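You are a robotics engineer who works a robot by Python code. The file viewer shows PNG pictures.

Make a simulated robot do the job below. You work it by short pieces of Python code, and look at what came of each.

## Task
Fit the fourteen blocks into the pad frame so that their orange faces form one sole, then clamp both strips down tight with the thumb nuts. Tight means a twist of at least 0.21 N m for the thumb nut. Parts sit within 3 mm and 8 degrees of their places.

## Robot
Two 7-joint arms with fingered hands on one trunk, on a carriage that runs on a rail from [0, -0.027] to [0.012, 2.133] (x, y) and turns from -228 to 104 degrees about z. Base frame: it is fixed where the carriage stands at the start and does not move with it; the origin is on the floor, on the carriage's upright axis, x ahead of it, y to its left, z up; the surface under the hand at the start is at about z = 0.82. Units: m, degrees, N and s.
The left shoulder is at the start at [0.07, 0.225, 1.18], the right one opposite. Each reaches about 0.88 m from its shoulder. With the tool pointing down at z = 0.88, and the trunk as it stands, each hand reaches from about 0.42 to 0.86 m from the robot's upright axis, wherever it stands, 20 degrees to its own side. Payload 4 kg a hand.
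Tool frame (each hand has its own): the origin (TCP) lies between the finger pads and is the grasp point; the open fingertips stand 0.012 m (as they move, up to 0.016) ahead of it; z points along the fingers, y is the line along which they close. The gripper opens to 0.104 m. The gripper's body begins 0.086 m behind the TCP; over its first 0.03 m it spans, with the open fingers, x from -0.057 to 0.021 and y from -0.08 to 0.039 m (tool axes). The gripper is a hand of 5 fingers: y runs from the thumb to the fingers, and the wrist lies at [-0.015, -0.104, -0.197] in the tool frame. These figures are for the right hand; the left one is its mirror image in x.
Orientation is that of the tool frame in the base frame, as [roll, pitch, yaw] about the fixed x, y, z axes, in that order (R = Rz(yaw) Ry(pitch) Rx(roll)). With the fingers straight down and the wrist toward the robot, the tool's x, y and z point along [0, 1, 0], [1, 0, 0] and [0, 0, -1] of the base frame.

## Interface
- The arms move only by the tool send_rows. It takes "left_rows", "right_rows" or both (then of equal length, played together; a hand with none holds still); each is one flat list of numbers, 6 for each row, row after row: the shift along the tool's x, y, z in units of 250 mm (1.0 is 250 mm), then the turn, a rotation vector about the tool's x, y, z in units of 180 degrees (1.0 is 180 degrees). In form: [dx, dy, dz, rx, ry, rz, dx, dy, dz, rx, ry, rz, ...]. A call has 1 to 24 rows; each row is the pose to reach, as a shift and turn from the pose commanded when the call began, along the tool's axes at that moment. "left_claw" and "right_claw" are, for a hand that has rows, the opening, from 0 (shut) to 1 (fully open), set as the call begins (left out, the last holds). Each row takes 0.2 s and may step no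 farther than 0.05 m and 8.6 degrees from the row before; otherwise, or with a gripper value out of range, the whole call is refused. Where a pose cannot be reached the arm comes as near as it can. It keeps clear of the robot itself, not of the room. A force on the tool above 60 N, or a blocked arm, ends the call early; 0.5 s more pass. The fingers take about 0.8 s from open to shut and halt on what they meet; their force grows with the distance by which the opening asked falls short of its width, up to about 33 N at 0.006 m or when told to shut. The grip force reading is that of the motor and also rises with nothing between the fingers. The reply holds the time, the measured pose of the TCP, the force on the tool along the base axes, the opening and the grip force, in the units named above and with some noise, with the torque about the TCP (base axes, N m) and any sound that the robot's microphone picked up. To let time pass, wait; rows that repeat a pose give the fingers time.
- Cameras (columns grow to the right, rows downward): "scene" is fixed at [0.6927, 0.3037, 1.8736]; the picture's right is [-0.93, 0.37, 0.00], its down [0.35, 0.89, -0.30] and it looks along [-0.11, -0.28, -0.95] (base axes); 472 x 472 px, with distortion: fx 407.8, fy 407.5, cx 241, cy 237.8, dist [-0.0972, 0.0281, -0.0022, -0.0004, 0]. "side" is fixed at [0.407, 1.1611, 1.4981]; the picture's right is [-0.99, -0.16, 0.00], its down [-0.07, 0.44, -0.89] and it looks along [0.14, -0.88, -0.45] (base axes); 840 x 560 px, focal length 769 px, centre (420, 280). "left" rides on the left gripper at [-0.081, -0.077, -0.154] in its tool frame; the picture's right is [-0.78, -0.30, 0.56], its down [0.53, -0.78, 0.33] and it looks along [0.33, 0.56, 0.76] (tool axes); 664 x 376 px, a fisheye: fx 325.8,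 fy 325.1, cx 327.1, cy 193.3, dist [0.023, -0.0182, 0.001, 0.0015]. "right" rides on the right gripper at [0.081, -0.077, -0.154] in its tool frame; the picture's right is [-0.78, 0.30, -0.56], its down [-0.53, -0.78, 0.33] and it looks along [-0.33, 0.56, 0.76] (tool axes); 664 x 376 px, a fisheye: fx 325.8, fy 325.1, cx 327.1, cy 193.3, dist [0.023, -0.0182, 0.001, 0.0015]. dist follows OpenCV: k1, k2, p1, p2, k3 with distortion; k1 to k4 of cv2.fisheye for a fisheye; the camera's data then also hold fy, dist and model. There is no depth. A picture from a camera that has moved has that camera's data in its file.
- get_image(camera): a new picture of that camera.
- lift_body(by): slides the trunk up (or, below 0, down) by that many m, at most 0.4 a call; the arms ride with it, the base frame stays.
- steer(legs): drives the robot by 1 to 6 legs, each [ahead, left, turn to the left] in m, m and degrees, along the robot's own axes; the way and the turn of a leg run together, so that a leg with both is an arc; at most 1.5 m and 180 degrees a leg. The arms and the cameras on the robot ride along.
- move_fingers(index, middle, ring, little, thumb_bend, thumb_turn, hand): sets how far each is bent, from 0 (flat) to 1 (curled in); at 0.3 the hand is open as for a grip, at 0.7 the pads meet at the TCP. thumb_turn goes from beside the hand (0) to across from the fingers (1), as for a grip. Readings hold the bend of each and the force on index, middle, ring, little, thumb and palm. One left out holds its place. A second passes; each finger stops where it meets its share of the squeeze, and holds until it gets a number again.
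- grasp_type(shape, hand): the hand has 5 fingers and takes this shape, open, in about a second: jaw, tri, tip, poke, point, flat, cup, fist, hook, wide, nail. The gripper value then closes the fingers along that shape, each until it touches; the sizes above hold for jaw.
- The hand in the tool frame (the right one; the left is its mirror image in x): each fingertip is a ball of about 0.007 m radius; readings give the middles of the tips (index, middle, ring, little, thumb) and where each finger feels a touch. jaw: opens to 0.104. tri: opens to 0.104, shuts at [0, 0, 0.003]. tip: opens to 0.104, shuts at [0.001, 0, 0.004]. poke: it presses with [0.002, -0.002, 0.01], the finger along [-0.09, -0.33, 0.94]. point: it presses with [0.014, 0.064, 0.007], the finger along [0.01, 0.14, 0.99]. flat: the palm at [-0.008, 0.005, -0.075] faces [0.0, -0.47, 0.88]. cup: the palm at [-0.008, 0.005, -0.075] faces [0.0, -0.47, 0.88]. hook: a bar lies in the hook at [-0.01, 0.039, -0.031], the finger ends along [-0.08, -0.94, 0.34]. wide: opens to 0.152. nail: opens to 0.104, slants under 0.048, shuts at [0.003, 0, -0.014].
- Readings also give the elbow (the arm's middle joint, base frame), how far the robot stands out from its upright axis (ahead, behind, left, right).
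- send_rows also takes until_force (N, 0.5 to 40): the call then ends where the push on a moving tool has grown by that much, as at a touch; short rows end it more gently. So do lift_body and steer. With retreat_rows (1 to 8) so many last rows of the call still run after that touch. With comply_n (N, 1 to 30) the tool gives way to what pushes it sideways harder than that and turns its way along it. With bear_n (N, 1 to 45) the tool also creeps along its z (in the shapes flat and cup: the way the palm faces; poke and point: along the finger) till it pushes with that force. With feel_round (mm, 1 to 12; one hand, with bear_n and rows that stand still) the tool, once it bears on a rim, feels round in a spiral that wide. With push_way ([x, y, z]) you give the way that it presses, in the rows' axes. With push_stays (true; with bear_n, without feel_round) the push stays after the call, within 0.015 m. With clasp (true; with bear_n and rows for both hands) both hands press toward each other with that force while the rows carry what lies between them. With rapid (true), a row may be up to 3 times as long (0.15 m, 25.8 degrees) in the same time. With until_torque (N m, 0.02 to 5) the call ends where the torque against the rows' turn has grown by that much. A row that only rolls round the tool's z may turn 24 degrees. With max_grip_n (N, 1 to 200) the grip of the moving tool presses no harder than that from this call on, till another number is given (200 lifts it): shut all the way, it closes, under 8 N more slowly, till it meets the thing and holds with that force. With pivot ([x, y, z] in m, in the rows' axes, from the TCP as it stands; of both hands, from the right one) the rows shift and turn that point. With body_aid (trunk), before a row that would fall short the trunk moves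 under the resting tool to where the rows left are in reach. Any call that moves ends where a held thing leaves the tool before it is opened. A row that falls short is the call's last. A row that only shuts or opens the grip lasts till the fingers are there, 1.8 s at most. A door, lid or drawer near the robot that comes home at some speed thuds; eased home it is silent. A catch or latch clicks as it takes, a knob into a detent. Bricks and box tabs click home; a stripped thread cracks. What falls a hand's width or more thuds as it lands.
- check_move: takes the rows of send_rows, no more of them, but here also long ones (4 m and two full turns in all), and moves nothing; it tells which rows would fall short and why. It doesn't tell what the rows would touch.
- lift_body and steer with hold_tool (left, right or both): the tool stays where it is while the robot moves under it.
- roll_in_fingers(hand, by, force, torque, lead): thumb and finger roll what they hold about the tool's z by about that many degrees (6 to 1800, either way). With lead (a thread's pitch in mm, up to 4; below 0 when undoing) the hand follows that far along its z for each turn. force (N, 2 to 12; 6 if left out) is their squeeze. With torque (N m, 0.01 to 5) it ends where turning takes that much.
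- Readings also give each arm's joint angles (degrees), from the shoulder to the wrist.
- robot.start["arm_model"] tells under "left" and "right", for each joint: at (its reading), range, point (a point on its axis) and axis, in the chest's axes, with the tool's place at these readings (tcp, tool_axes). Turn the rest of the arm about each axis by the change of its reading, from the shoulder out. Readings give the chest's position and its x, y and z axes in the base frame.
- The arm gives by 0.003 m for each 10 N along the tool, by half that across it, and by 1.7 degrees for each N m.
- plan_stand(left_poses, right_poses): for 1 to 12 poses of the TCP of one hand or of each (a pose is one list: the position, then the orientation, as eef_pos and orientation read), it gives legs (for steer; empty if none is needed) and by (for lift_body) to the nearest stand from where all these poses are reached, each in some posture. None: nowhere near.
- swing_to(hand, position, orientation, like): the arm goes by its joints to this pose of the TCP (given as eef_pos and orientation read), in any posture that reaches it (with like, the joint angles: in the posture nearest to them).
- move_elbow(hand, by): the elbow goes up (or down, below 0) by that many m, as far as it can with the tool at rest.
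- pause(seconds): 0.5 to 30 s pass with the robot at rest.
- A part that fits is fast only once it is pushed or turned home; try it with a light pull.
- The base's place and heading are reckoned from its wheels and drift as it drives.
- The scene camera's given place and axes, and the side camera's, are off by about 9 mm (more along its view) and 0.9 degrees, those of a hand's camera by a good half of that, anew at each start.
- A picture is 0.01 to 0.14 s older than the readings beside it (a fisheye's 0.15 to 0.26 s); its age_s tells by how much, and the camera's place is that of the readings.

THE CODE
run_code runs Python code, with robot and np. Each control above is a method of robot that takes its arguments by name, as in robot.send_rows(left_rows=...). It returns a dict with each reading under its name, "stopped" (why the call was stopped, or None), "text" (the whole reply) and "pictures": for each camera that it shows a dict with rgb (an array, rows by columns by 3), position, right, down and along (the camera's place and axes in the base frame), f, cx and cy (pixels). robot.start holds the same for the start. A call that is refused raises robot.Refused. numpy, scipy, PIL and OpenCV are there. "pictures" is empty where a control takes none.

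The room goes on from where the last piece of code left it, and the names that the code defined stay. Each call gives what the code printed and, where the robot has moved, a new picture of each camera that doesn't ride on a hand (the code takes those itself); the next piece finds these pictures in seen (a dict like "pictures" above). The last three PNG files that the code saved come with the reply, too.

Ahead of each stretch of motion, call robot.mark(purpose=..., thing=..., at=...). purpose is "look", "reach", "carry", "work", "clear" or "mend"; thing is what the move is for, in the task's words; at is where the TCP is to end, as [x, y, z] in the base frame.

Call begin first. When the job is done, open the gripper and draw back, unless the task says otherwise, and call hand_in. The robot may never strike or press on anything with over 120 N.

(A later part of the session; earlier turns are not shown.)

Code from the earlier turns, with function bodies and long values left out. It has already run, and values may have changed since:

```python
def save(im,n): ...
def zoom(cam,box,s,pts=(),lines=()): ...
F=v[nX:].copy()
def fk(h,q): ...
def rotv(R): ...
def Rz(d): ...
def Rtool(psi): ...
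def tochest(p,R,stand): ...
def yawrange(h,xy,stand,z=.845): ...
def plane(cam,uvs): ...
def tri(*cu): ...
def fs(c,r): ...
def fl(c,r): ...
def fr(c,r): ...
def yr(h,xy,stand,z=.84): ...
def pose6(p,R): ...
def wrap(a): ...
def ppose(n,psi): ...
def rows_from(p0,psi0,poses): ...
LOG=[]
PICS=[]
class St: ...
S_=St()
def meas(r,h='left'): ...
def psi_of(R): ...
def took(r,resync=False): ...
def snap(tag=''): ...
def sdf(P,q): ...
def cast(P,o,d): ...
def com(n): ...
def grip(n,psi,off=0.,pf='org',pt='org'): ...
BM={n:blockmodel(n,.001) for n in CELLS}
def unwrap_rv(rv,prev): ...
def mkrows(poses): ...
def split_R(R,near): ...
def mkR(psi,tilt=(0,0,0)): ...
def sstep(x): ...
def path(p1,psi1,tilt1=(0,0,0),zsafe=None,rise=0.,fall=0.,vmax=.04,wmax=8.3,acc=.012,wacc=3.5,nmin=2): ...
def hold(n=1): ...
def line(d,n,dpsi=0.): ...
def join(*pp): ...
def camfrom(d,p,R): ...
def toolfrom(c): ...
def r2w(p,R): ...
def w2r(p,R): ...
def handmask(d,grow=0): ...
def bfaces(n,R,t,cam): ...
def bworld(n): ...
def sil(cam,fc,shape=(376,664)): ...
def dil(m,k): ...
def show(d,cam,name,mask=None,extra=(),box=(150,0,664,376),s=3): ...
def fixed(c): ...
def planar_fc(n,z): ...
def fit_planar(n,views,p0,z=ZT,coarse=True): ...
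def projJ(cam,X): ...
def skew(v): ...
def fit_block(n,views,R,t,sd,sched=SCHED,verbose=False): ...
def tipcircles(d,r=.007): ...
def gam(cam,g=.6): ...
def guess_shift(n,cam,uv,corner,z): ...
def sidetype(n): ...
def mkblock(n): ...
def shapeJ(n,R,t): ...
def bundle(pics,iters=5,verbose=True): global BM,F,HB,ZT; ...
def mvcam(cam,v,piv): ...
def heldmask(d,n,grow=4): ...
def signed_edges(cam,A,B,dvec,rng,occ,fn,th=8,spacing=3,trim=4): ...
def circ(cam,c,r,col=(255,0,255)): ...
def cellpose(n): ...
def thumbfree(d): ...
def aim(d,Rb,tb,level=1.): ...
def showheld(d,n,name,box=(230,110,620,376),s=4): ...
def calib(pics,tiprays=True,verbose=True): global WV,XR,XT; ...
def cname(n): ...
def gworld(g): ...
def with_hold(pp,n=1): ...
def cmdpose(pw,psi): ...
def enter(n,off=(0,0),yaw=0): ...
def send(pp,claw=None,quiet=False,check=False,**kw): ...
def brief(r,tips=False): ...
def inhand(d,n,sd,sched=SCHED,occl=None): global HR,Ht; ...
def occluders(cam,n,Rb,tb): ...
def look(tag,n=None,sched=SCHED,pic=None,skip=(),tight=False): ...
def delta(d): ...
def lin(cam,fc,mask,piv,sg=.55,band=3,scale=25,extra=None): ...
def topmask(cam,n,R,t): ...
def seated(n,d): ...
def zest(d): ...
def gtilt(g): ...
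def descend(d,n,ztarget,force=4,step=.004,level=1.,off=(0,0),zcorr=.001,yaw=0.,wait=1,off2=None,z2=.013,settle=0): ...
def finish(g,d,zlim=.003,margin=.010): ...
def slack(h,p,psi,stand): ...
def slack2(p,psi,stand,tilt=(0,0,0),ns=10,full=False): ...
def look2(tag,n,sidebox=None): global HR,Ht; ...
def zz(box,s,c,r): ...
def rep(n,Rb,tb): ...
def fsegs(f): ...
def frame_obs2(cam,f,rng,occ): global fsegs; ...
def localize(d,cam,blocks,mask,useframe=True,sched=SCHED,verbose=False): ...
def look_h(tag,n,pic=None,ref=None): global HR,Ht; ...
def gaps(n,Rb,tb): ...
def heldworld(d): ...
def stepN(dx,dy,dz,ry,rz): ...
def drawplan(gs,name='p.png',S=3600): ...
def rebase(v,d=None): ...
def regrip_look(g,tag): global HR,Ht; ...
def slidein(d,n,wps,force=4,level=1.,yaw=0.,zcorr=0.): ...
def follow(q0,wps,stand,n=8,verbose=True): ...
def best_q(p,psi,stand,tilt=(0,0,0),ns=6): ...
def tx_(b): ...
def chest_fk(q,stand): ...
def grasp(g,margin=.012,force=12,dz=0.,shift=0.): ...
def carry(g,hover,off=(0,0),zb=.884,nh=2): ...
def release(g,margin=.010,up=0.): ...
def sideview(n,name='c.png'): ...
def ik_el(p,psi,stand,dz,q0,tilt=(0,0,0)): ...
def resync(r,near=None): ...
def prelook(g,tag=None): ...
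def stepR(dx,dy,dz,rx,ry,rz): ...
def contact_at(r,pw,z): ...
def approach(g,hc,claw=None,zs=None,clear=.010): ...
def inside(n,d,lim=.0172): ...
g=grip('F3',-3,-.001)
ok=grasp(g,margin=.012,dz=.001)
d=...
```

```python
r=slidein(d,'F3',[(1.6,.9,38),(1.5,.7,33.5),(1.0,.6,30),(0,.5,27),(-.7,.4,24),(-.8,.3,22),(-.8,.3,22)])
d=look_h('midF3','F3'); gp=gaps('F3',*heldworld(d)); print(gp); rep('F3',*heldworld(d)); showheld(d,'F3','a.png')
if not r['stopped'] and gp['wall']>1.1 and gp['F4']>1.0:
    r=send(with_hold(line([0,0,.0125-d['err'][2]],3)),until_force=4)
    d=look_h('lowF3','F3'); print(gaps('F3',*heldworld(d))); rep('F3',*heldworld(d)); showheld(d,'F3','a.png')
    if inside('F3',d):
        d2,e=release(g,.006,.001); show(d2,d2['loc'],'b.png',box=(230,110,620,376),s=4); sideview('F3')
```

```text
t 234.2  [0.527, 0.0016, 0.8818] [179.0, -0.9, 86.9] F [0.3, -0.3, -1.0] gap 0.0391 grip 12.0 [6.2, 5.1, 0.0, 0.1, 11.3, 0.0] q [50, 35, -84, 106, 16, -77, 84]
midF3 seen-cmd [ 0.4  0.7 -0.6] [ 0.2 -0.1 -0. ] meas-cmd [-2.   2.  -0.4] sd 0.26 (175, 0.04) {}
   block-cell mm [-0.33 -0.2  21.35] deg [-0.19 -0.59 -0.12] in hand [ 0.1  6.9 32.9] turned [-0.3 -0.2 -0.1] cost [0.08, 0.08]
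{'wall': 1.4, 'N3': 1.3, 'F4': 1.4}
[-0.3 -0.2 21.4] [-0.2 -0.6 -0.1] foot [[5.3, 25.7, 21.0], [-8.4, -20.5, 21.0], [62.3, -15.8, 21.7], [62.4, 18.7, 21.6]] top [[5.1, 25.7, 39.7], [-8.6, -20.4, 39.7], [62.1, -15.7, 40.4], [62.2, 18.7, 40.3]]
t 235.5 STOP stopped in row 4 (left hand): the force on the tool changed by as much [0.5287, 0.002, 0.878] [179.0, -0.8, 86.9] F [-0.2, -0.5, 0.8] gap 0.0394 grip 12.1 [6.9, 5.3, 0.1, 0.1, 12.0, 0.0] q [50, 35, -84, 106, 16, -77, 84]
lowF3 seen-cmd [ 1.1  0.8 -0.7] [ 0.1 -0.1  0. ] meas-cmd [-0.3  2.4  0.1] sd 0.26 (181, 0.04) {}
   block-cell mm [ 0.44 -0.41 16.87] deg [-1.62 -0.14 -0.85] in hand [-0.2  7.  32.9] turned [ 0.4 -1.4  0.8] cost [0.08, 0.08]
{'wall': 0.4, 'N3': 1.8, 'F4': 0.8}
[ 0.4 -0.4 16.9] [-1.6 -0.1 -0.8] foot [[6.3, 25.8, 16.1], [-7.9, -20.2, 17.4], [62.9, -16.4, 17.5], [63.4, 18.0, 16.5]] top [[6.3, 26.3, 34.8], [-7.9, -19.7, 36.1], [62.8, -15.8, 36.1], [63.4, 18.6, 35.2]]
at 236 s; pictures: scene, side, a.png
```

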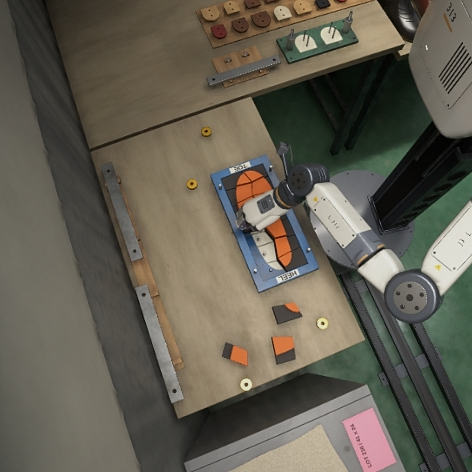

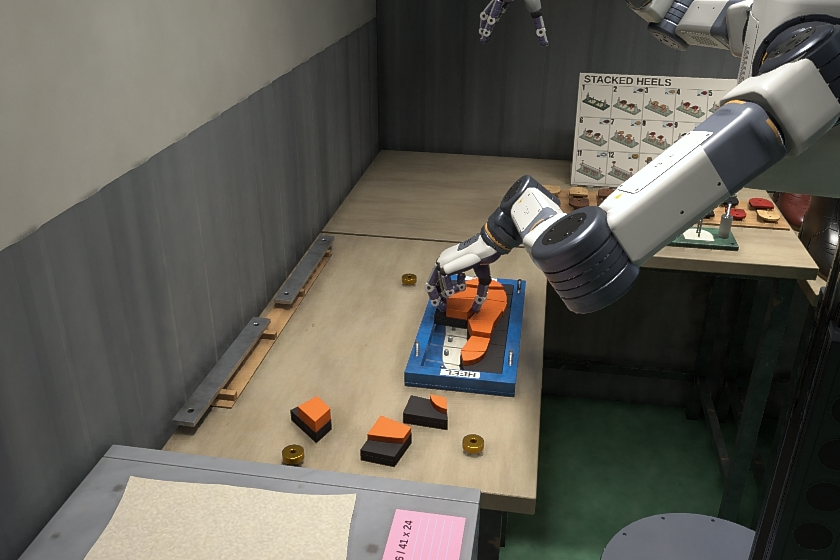

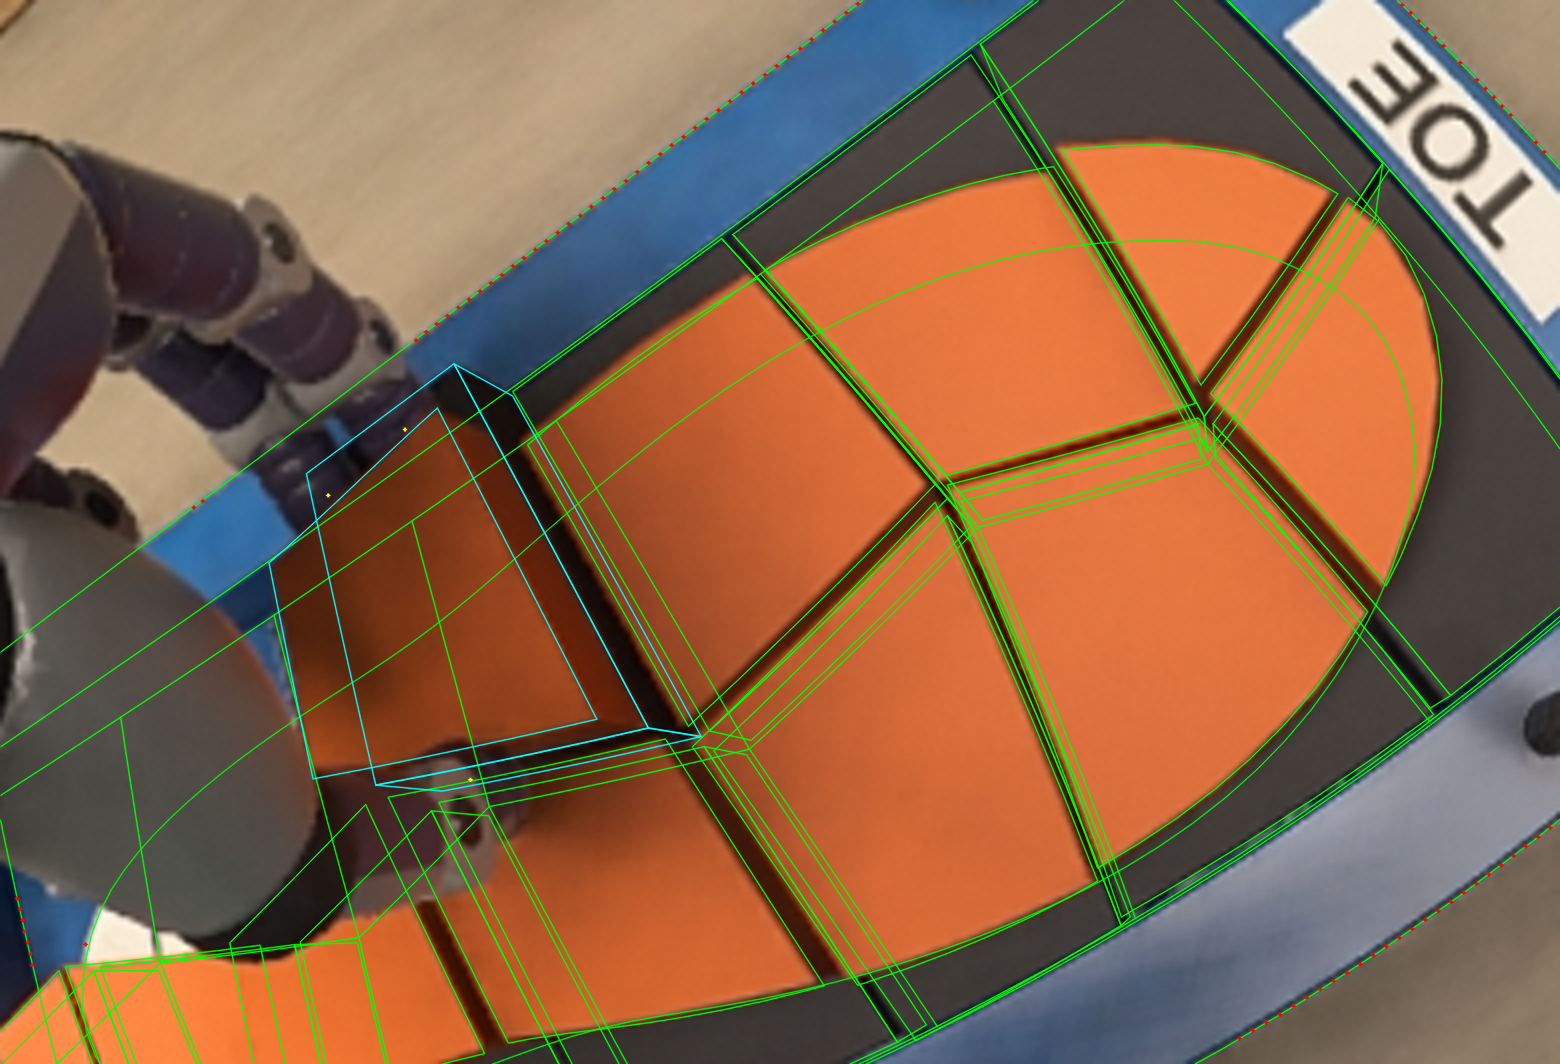

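```python
Rb,tb=heldworld(d); pw,Rw=toolfrom(d['loc']); arm=pw-tb
ps=[stepR(-.2,.3,2.5,0,0,.2),stepR(-1.1,1.2,3.5,.2,0,.6),stepR(-1.3,1.3,3.0,.3,0,.7),stepR(-1.3,1.3,1.,.3,0,.7),stepR(-1.3,1.2,-1.5,.3,0,.7),stepR(-1.1,1.0,-4.0,.3,0,.7),stepR(-1.1,1.0,-4.0,.3,0,.7)]
robot.mark(purpose='mend',thing=cname('F3'),at=[float(x) for x in ps[-1][0]])
r=send((ps,[S_.psi]*len(ps)),until_force=4)
d=look_h('low2F3','F3'); print(gaps('F3',*heldworld(d))); rep('F3',*heldworld(d)); showheld(d,'F3','a.png')
if inside('F3',d,.016):
    d2,e=release(g,.006,.001); show(d2,d2['loc'],'b.png',box=(230,110,620,376),s=4); sideview('F3')
```

```text
t 237.3 STOP stopped in row 7 (left hand): the force on the tool changed by as much [0.5282, 0.0025, 0.8783] [179.1, -1.3, 87.3] F [-0.3, 0.8, 1.4] gap 0.0397 grip 12.4 [7.0, 5.6, 0.0, 0.0, 12.6, 0.0] q [50, 35, -83, 106, 15, -78, 84]
low2F3 seen-cmd [ 0.5  1.5 -0.6] [ 0.5 -0.1  0.3] meas-cmd [-0.7  2.9  0.1] sd 0.26 (175, 0.04) {}
   block-cell mm [-0.41  0.8  17.28] deg [-0.51  0.41 -0.29] in hand [-0.1  6.8 33. ] turned [ 0.5  0.6 -0.1] cost [0.07, 0.07]
{'wall': 1.4, 'N3': 0.9, 'F4': 2.3}
[-0.4  0.8 17.3] [-0.5  0.4 -0.3] foot [[5.3, 26.8, 17.2], [-8.5, -19.4, 17.8], [62.2, -14.9, 17.2], [62.4, 19.5, 16.9]] top [[5.4, 26.9, 35.9], [-8.4, -19.2, 36.4], [62.3, -14.7, 35.9], [62.5, 19.7, 35.6]]
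at 237 s; pictures: scene, side, a.png
```

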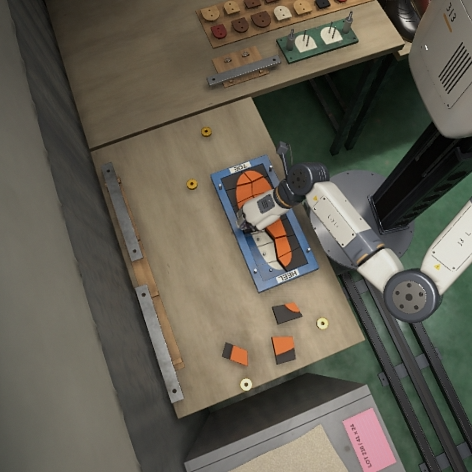

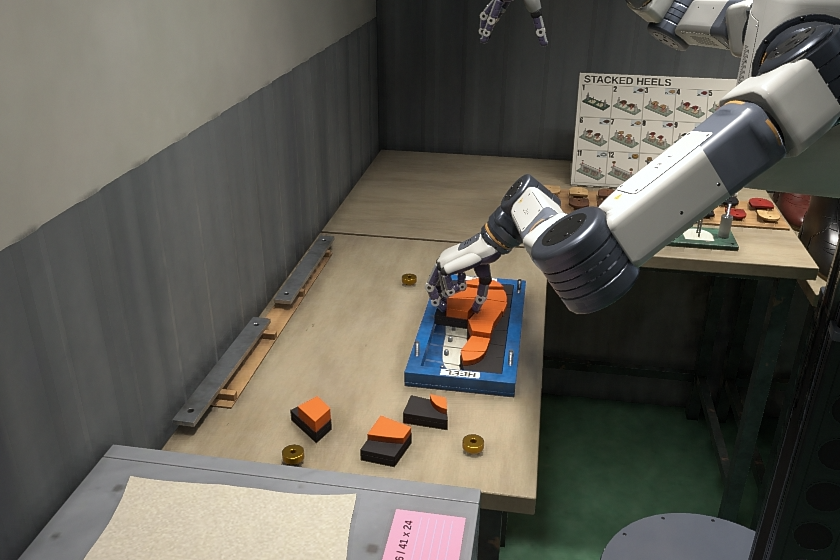

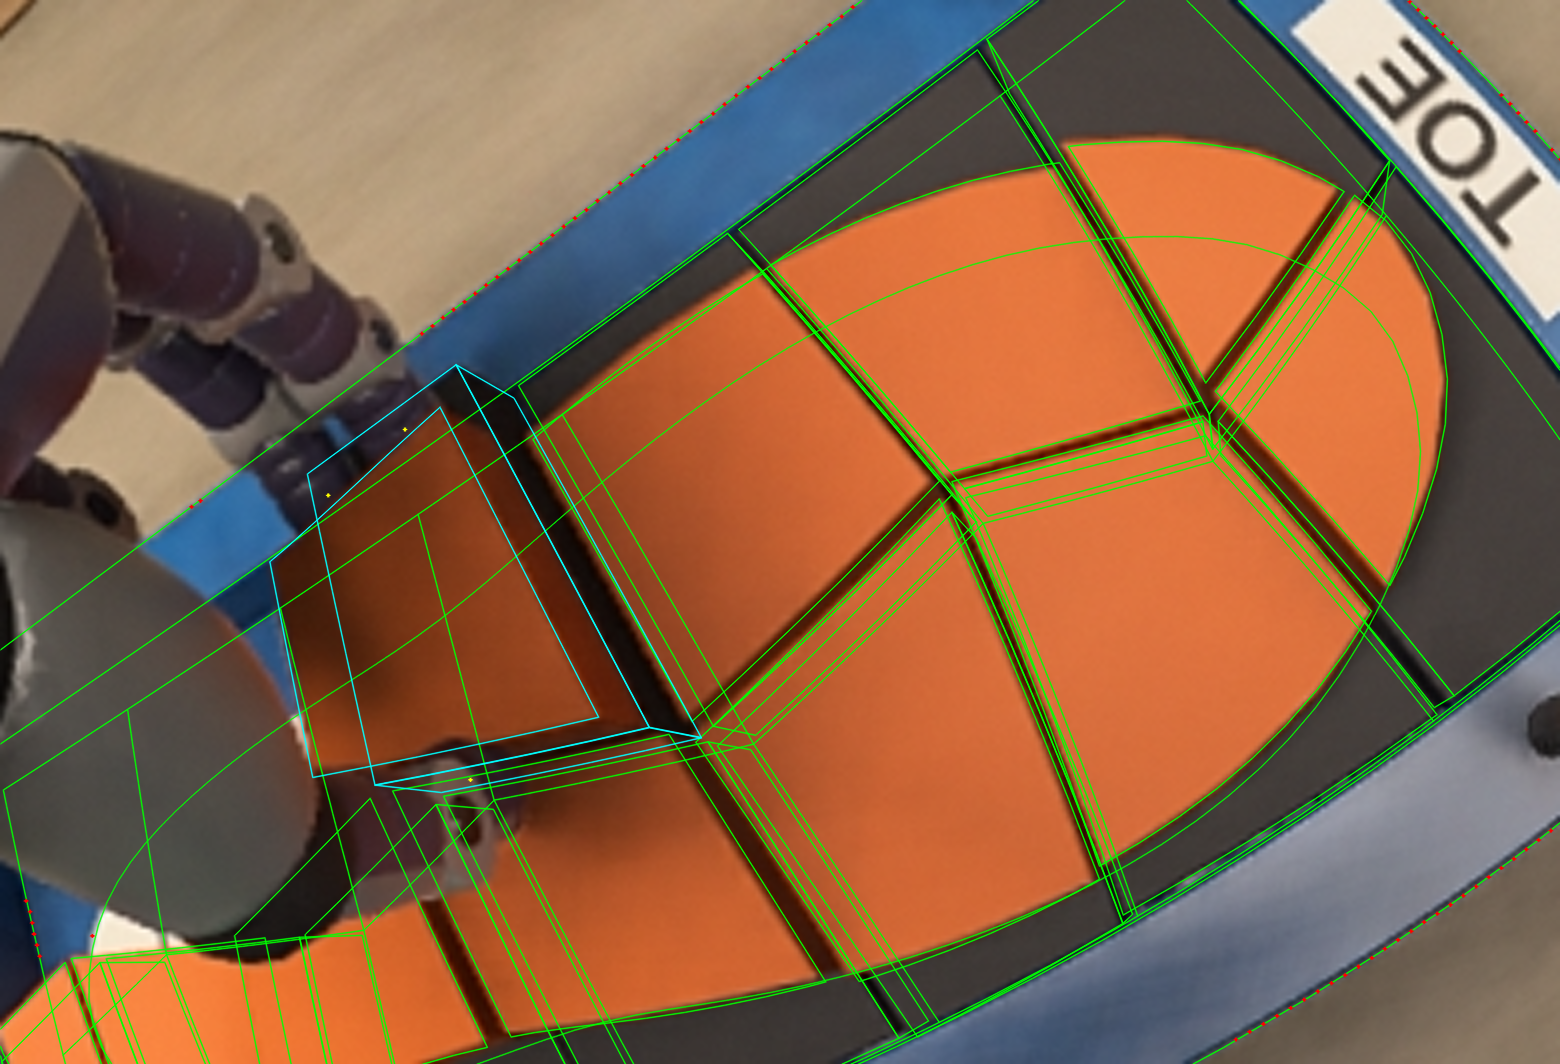

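```python
for r_ in LOG[-4:]: print(r_['left_contact_force'],r_['left_moment'],r_['stopped'],r_['left_finger forces'])
print(LOG[-1]['text'][:400])
pw,Rw=toolfrom(d['loc']); print((pw[:2]-F[:2])*1000)
P={p['tag']:p for p in PICS}
c=gam(P['lowN4']['loc'],.55); a=zoom(c,(385,200,620,305),7)
c=gam(P['relF4']['loc'],.55); b=zoom(c,(340,150,575,320),7)
save(a,'a.png'); save(b,'b.png')
c=gam(d['loc'],.5); save(zoom(c,(290,185,450,325),10),'c.png')
```

```text
[0.1, 0.0, -1.3] [0.01, -0.04, 0.02] None [6.2, 5.1, 0.1, 0.0, 11.2, 0.0]
[0.3, -0.3, -1.0] [-0.02, -0.01, -0.02] None [6.2, 5.1, 0.0, 0.1, 11.3, 0.0]
[-0.2, -0.5, 0.8] [-0.04, -0.01, 0.03] stopped in row 4 (left hand): the force on the tool changed by as much as was asked; the commanded pose now lies on the row's line, as far along as the tool got [6.9, 5.3, 0.1, 0.1, 12.0, 0.0]
[-0.3, 0.8, 1.4] [-0.01, 0.04, -0.04] stopped in row 7 (left hand): the force on the tool changed by as much as was asked; the commanded pose now lies on the row's line, as far along as the tool got [7.0, 5.6, 0.0, 0.0, 12.6, 0.0]
clock: 237.3
left_eef_pos: [0.5282, 0.0025, 0.8783]
left_orientation: [179.1, -1.3, 87.3]
left_contact_force: [-0.3, 0.8, 1.4]
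left_moment: [-0.01, 0.04, -0.04]
left_finger_gap: 0.0397
left_grasp_force: 12.4
left_shape: tri
left_bend: [0.54, 0.56, 1.0, 1.0, 0.55, 1.0]
left_finger forces: [7.0, 5.6, 0.0, 0.0, 12.6, 0.0]
left_fingertips: [[-0.0078, 0.028, 0.0042], [0.009, 0.0251, 0.0039], [0.024, -0
[22.9864  2.7574]
at 237 s; pictures: a.png, b.png, c.png
```

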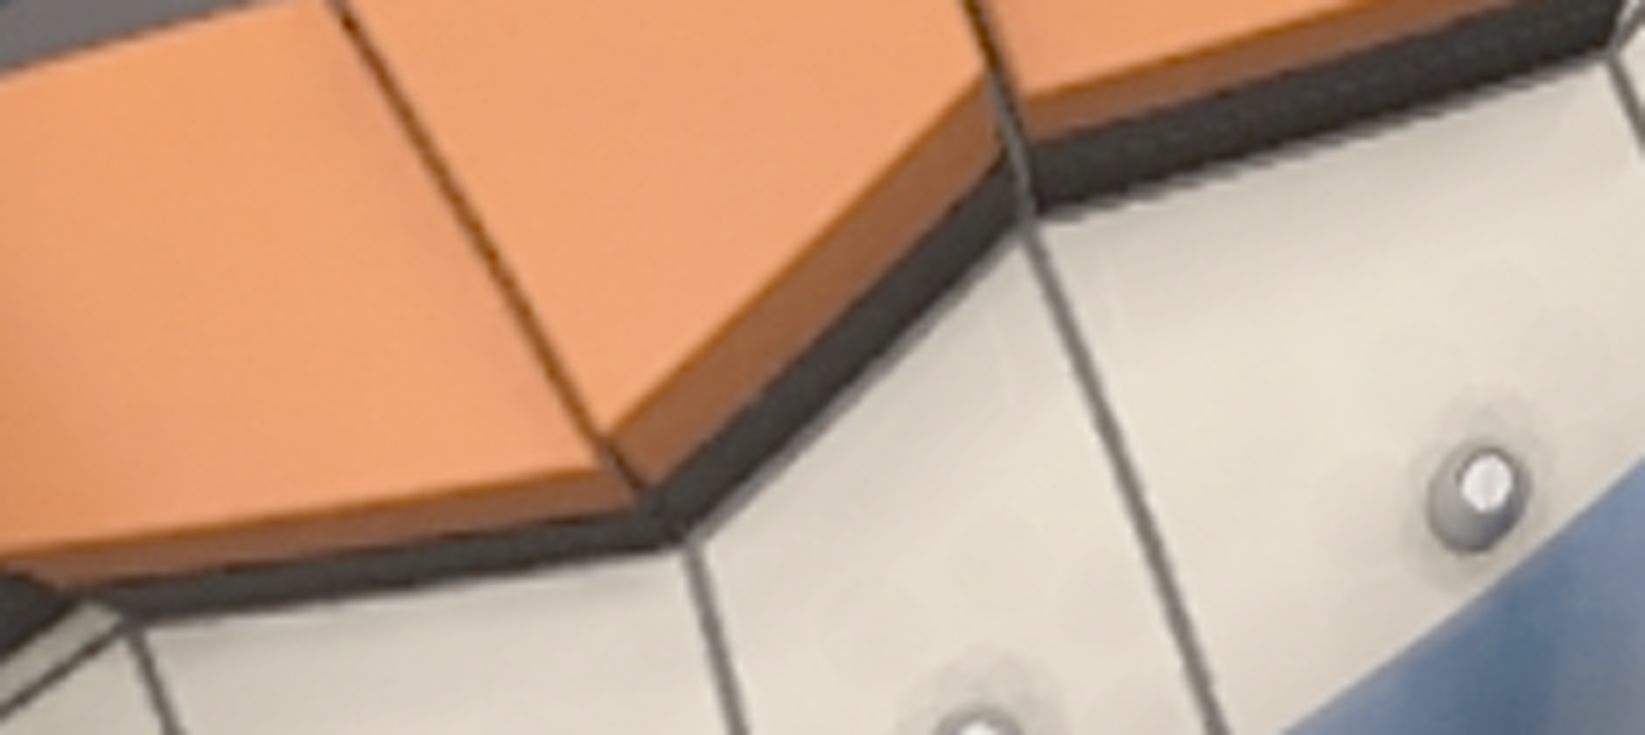

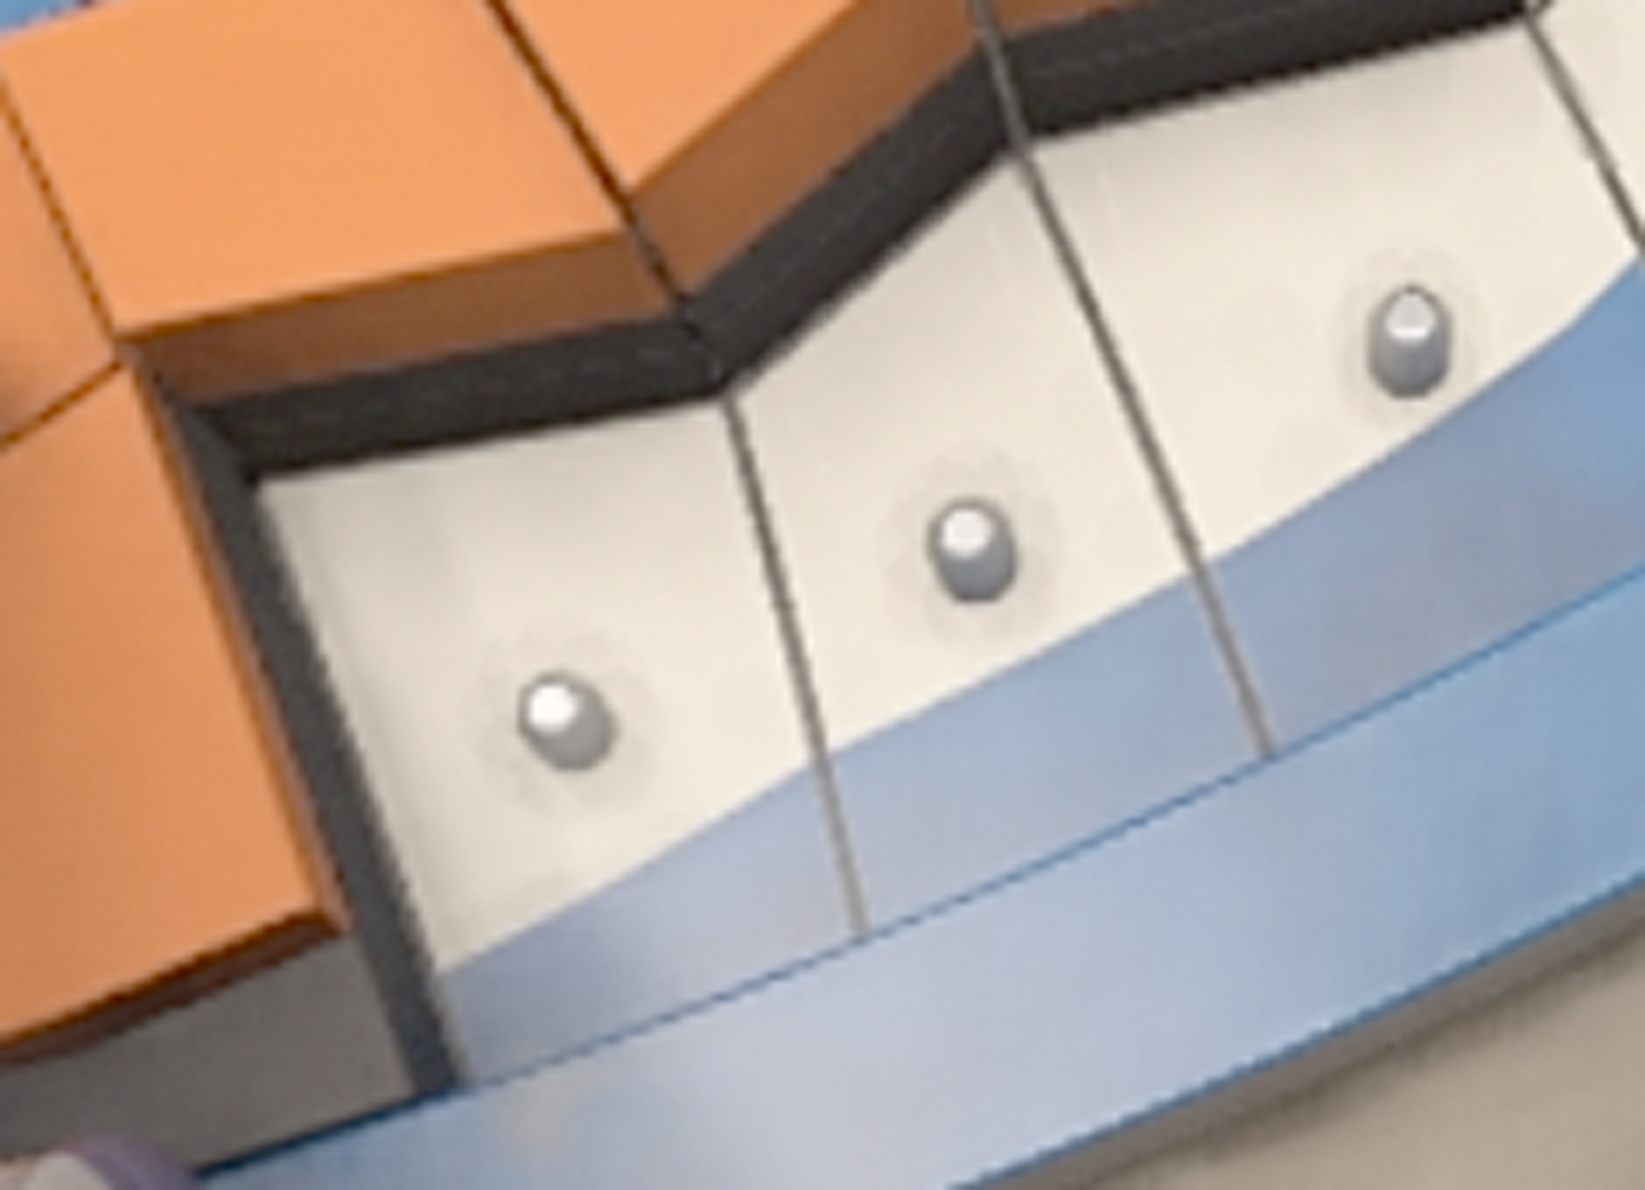

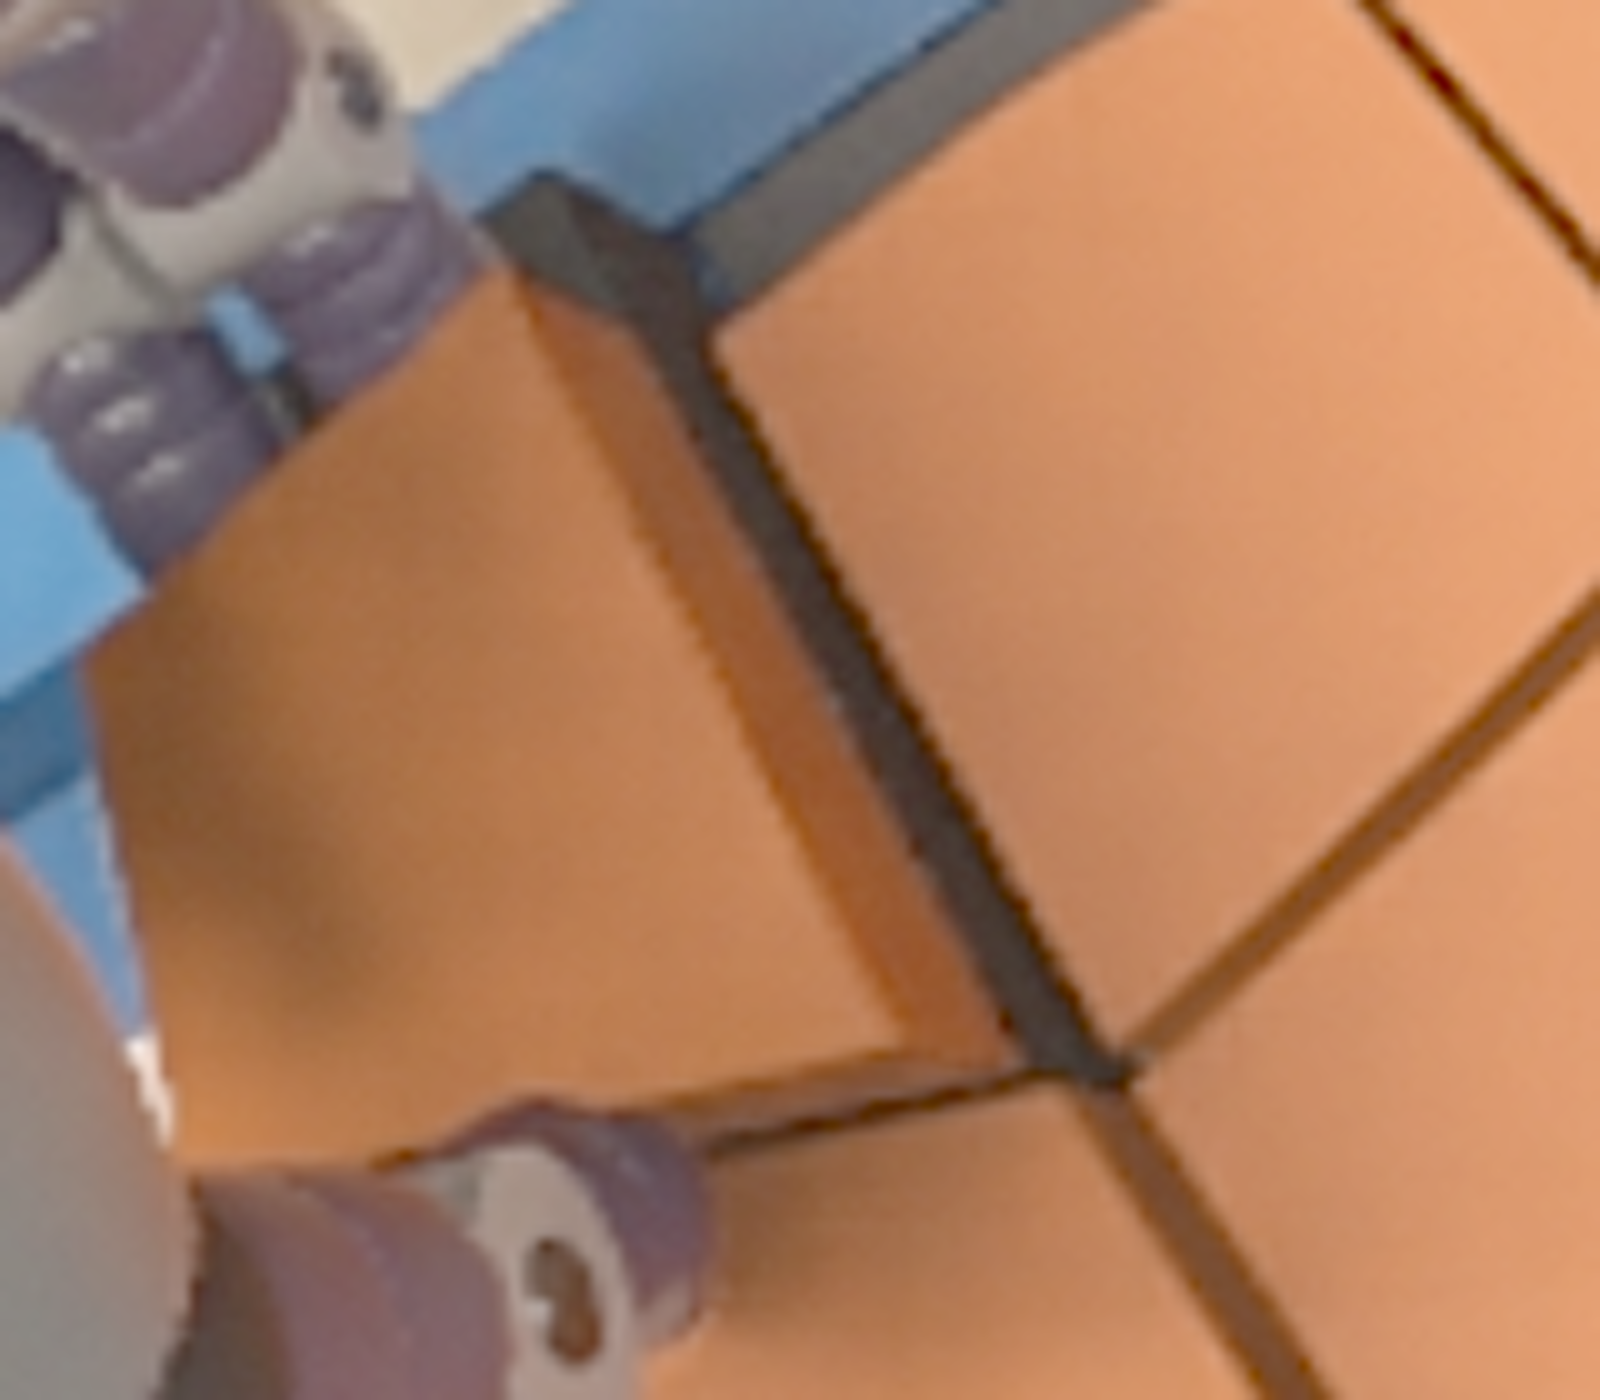

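```python
Rb,tb=heldworld(d); pw,Rw=toolfrom(d['loc']); arm=pw-(tb+[-.031,0,0])
ps=[stepR(0,0,.3,0,.8,0),stepR(.4,-.1,.3,0,1.5,.1),stepR(1.0,-.2,0,0,1.5,.2),stepR(1.2,-.2,-1.2,0,1.3,.2),stepR(1.1,-.3,-3.,0,.8,.2),stepR(1.,-.3,-4.2,0,.5,.2),stepR(1.,-.3,-4.2,0,.5,.2)]
robot.mark(purpose='mend',thing=cname('F3'),at=[float(x) for x in ps[-1][0]])
r=send((ps,[S_.psi]*len(ps)),until_force=4); print(r['left_moment'])
d=look_h('low3F3','F3'); print(gaps('F3',*heldworld(d))); rep('F3',*heldworld(d)); showheld(d,'F3','a.png')
if inside('F3',d,.016):
    d2,e=release(g,.006,.001); show(d2,d2['loc'],'b.png',box=(230,110,620,376),s=4); sideview('F3')
```

```text
t 238.9  [0.5299, 0.0014, 0.8743] [179.4, -1.2, 87.3] F [0.7, 1.0, -0.3] gap 0.0392 grip 12.0 [6.1, 4.8, 0.0, 0.1, 11.5, 0.1] q [49, 34, -83, 105, 15, -77, 84]
[-0.01, 0.02, 0.0]
low3F3 seen-cmd [0.4 1.5 0. ] [ 0.7 -0.2  0.2] meas-cmd [-0.3  2.   0.5] sd 0.26 (170, 0.05) {}
   block-cell mm [ 0.62  0.38 13.25] deg [-0.04  0.2   0.86] in hand [-0.3  6.8 33.1] turned [-0.6  0.3 -1.1] cost [0.09, 0.09]
{'wall': 0.2, 'N3': 1.7, 'F4': 1.5}
[ 0.6  0.4 13.3] [-0.   0.2  0.9] foot [[5.8, 25.8, 13.3], [-7.0, -20.6, 13.4], [63.6, -14.7, 13.2], [63.1, 19.8, 13.1]] top [[5.9, 25.8, 32.0], [-7.0, -20.6, 32.1], [63.6, -14.6, 31.8], [63.1, 19.8, 31.8]]
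t 239.6  [0.5273, 0.0019, 0.8765] [179.3, -1.1, 87.3] F [-0.4, 0.1, 0.7] gap 0.0489 grip 0.0 [0.0, 0.0, 0.0, 0.0, 0.0, 0.1] q [49, 35, -83, 105, 15, -77, 84]
relF3 seen-cmd [-0.2  1.  -0.5] [ 0.4 -0.3  0.1] meas-cmd [-2.9  2.5  1.7] sd 0.2 (186, 0.05) {}
   seated? F3 flat: [ 0.8  1.3 -0. ] 1.9 0.21  on the pin: [-4.9 -2.3  9. ] 0.29
at 240 s; pictures: scene, side, a.png, b.png, c.png
```

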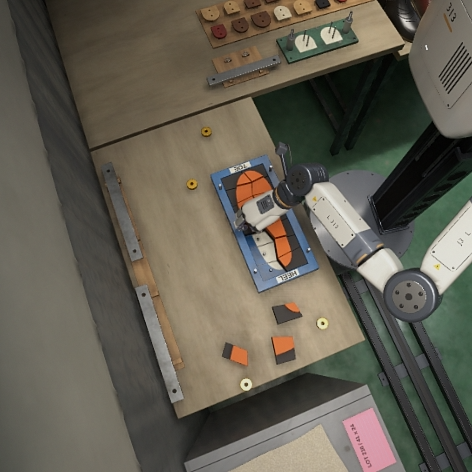

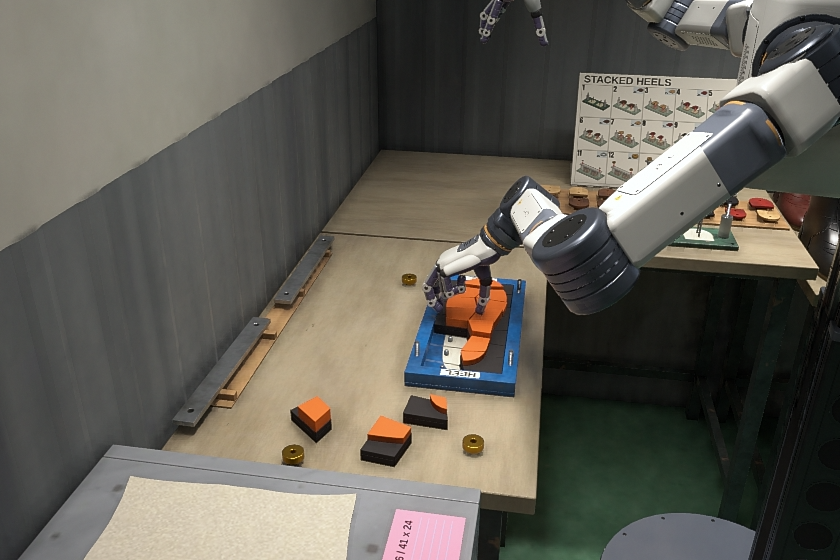

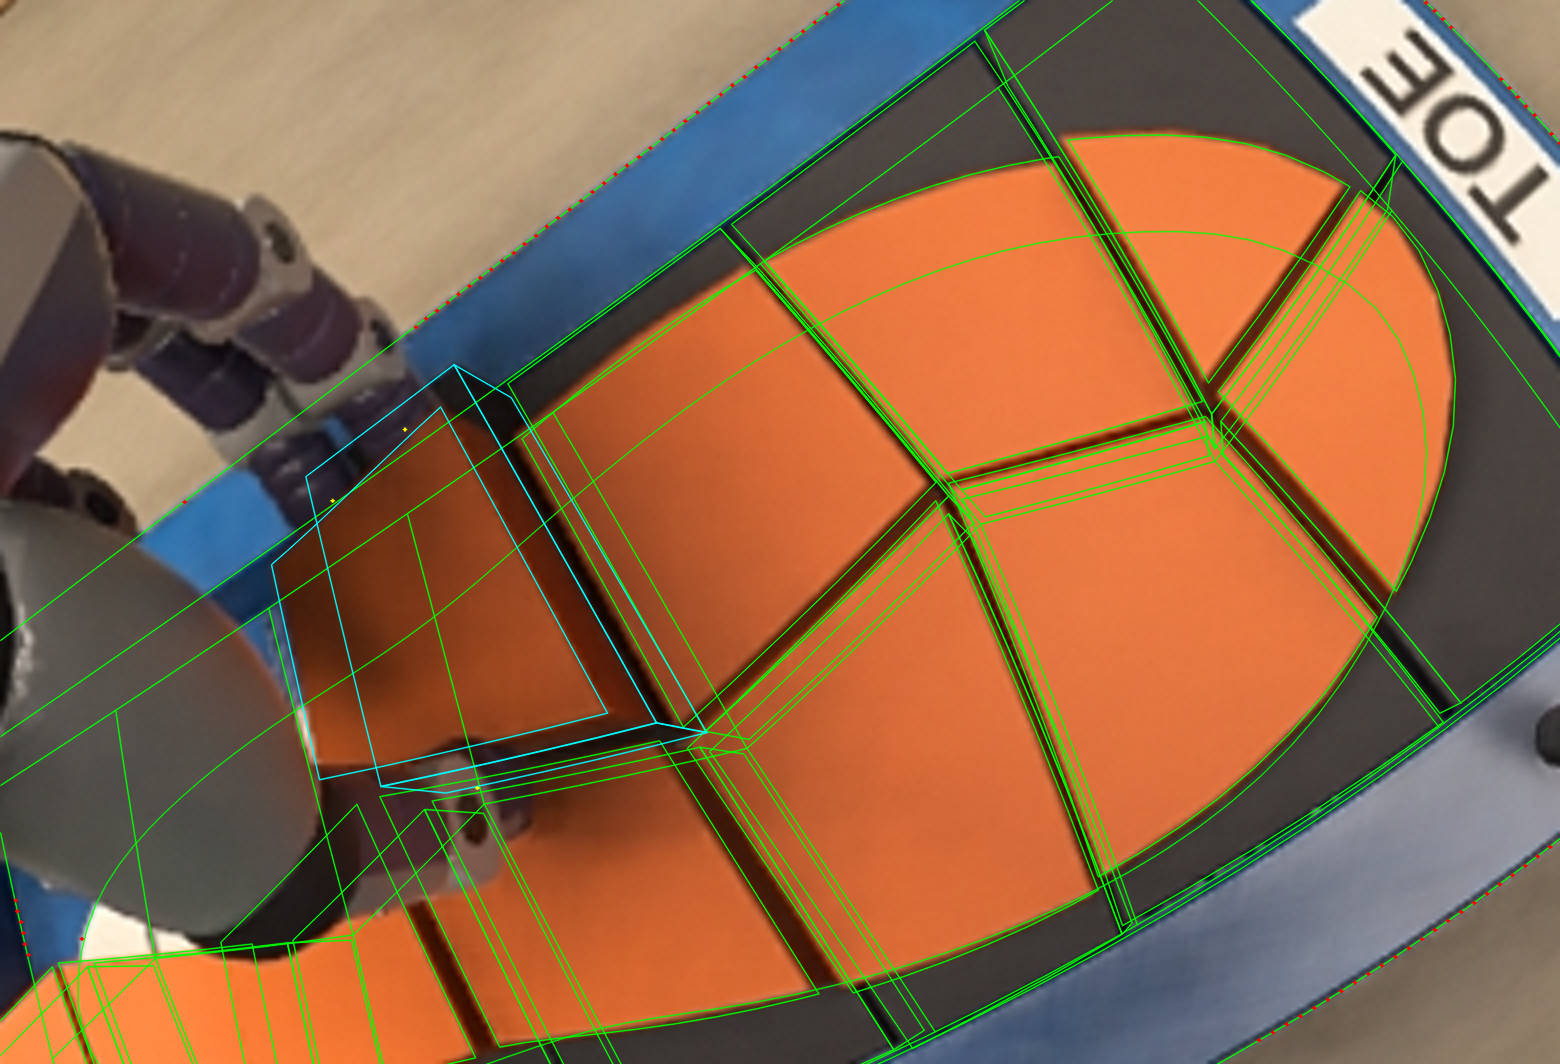

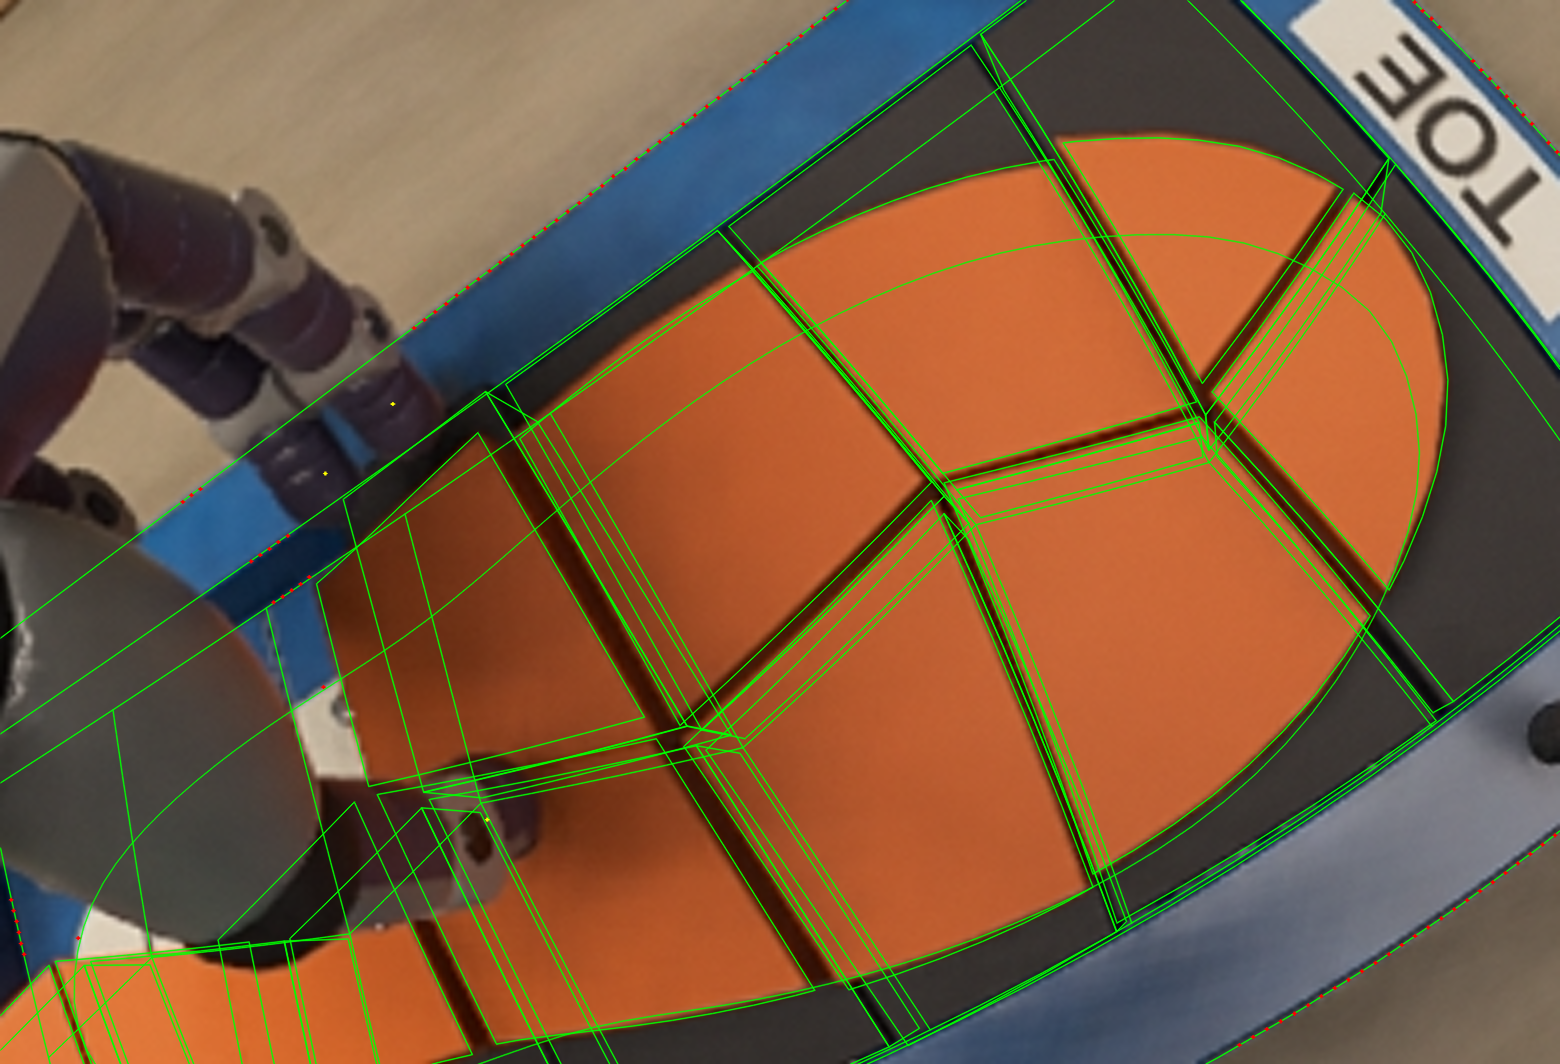

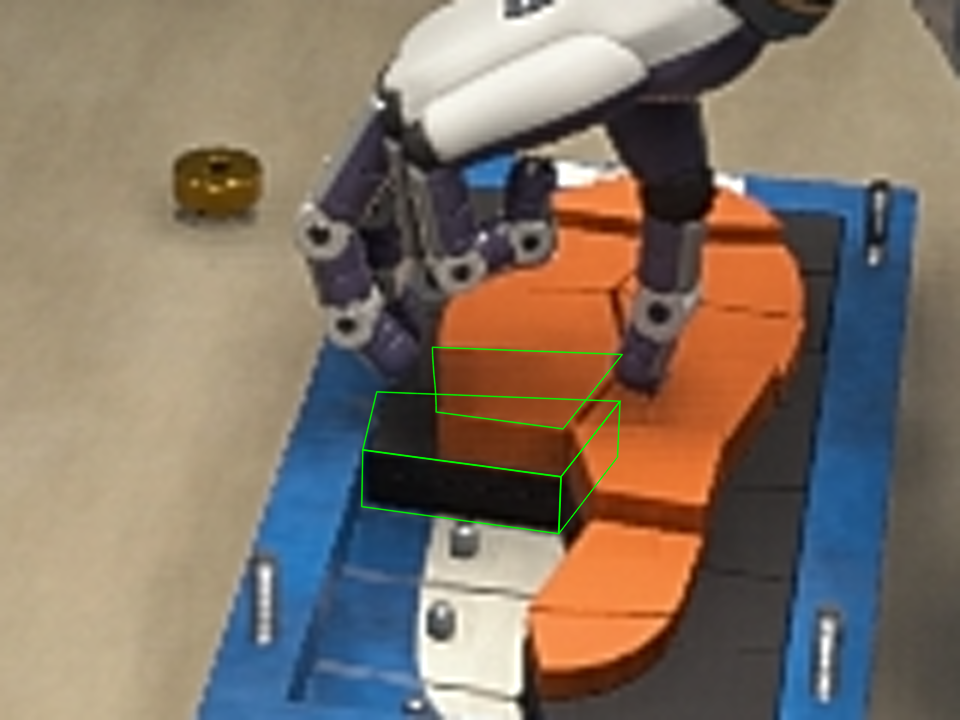

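```python
g=grip('F2',6,-.001); g['near']=-30; g['tx']=0.
ok=approach(g,.0323,claw=(g['wmax']+.022)/.104,zs=.908); print(ok)
d=PICS[-1]; show(d,d['loc'],'a.png',s=3)
if ok:
    ok=grasp(g,margin=.012,dz=.001); print(ok); showheld(PICS[-1],'F2','b.png')
```

```text
t 242.7  [0.6926, 0.306, 0.8818] [-179.8, -0.8, 58.8] F [0.0, 0.2, -0.5] gap 0.0621 grip 0.1 [0.0, 0.1, 0.0, 0.1, 0.1, 0.0] q [58, 56, -80, 62, 99, -32, -28]
preF2 seen-cmd [-1.6  3.2  4. ] [ 0.7 -0.1  0.2] meas-cmd [-2.4  5.5  4.1] sd 0.41 (68, 0.3) {}
   block moved mm [-0.6 -1.9] deg 0.1 [0.14]
True
t 244.6  [0.6939, 0.3015, 0.8593] [-179.8, -0.8, 58.8] F [0.1, 0.2, -0.1] gap 0.0514 grip 0.1 [0.0, 0.0, 0.0, 0.1, 0.0, 0.1] q [56, 53, -79, 58, 100, -31, -30]
t 246.4  [0.6943, 0.3016, 0.8595] [-179.7, -0.8, 58.8] F [-0.9, 0.2, 0.5] gap 0.0346 grip 12.0 [5.3, 5.2, 0.0, 0.1, 10.3, 0.1] q [56, 53, -79, 58, 100, -31, -30]
gripF2 seen-cmd [-0.5  2.8  3.4] [ 1.2 -0.1 -0. ] meas-cmd [-1.2  5.1  3.4] sd 0.37 (53, 0.65) {}
   gripped: shift [-0.8  2.2  0.2] [ 0.3  0.3 -0.3] [0.09] in hand [-0.6  8.7 39.9]
   balls [[14.1, -6.7, 35.6], [13.8, 10.7, 35.8], [-35.3, -3.5, 37.3]] touch [[10.3, -6.7, 36.0], [9.4, 9.7, 35.6], None, None, [-29.4, -1.5, 36.8]]
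   w 0.0389 ball-touch z [-0.4, 0.2, 0.5]
True
at 246 s; pictures: scene, side, a.png, b.png
```

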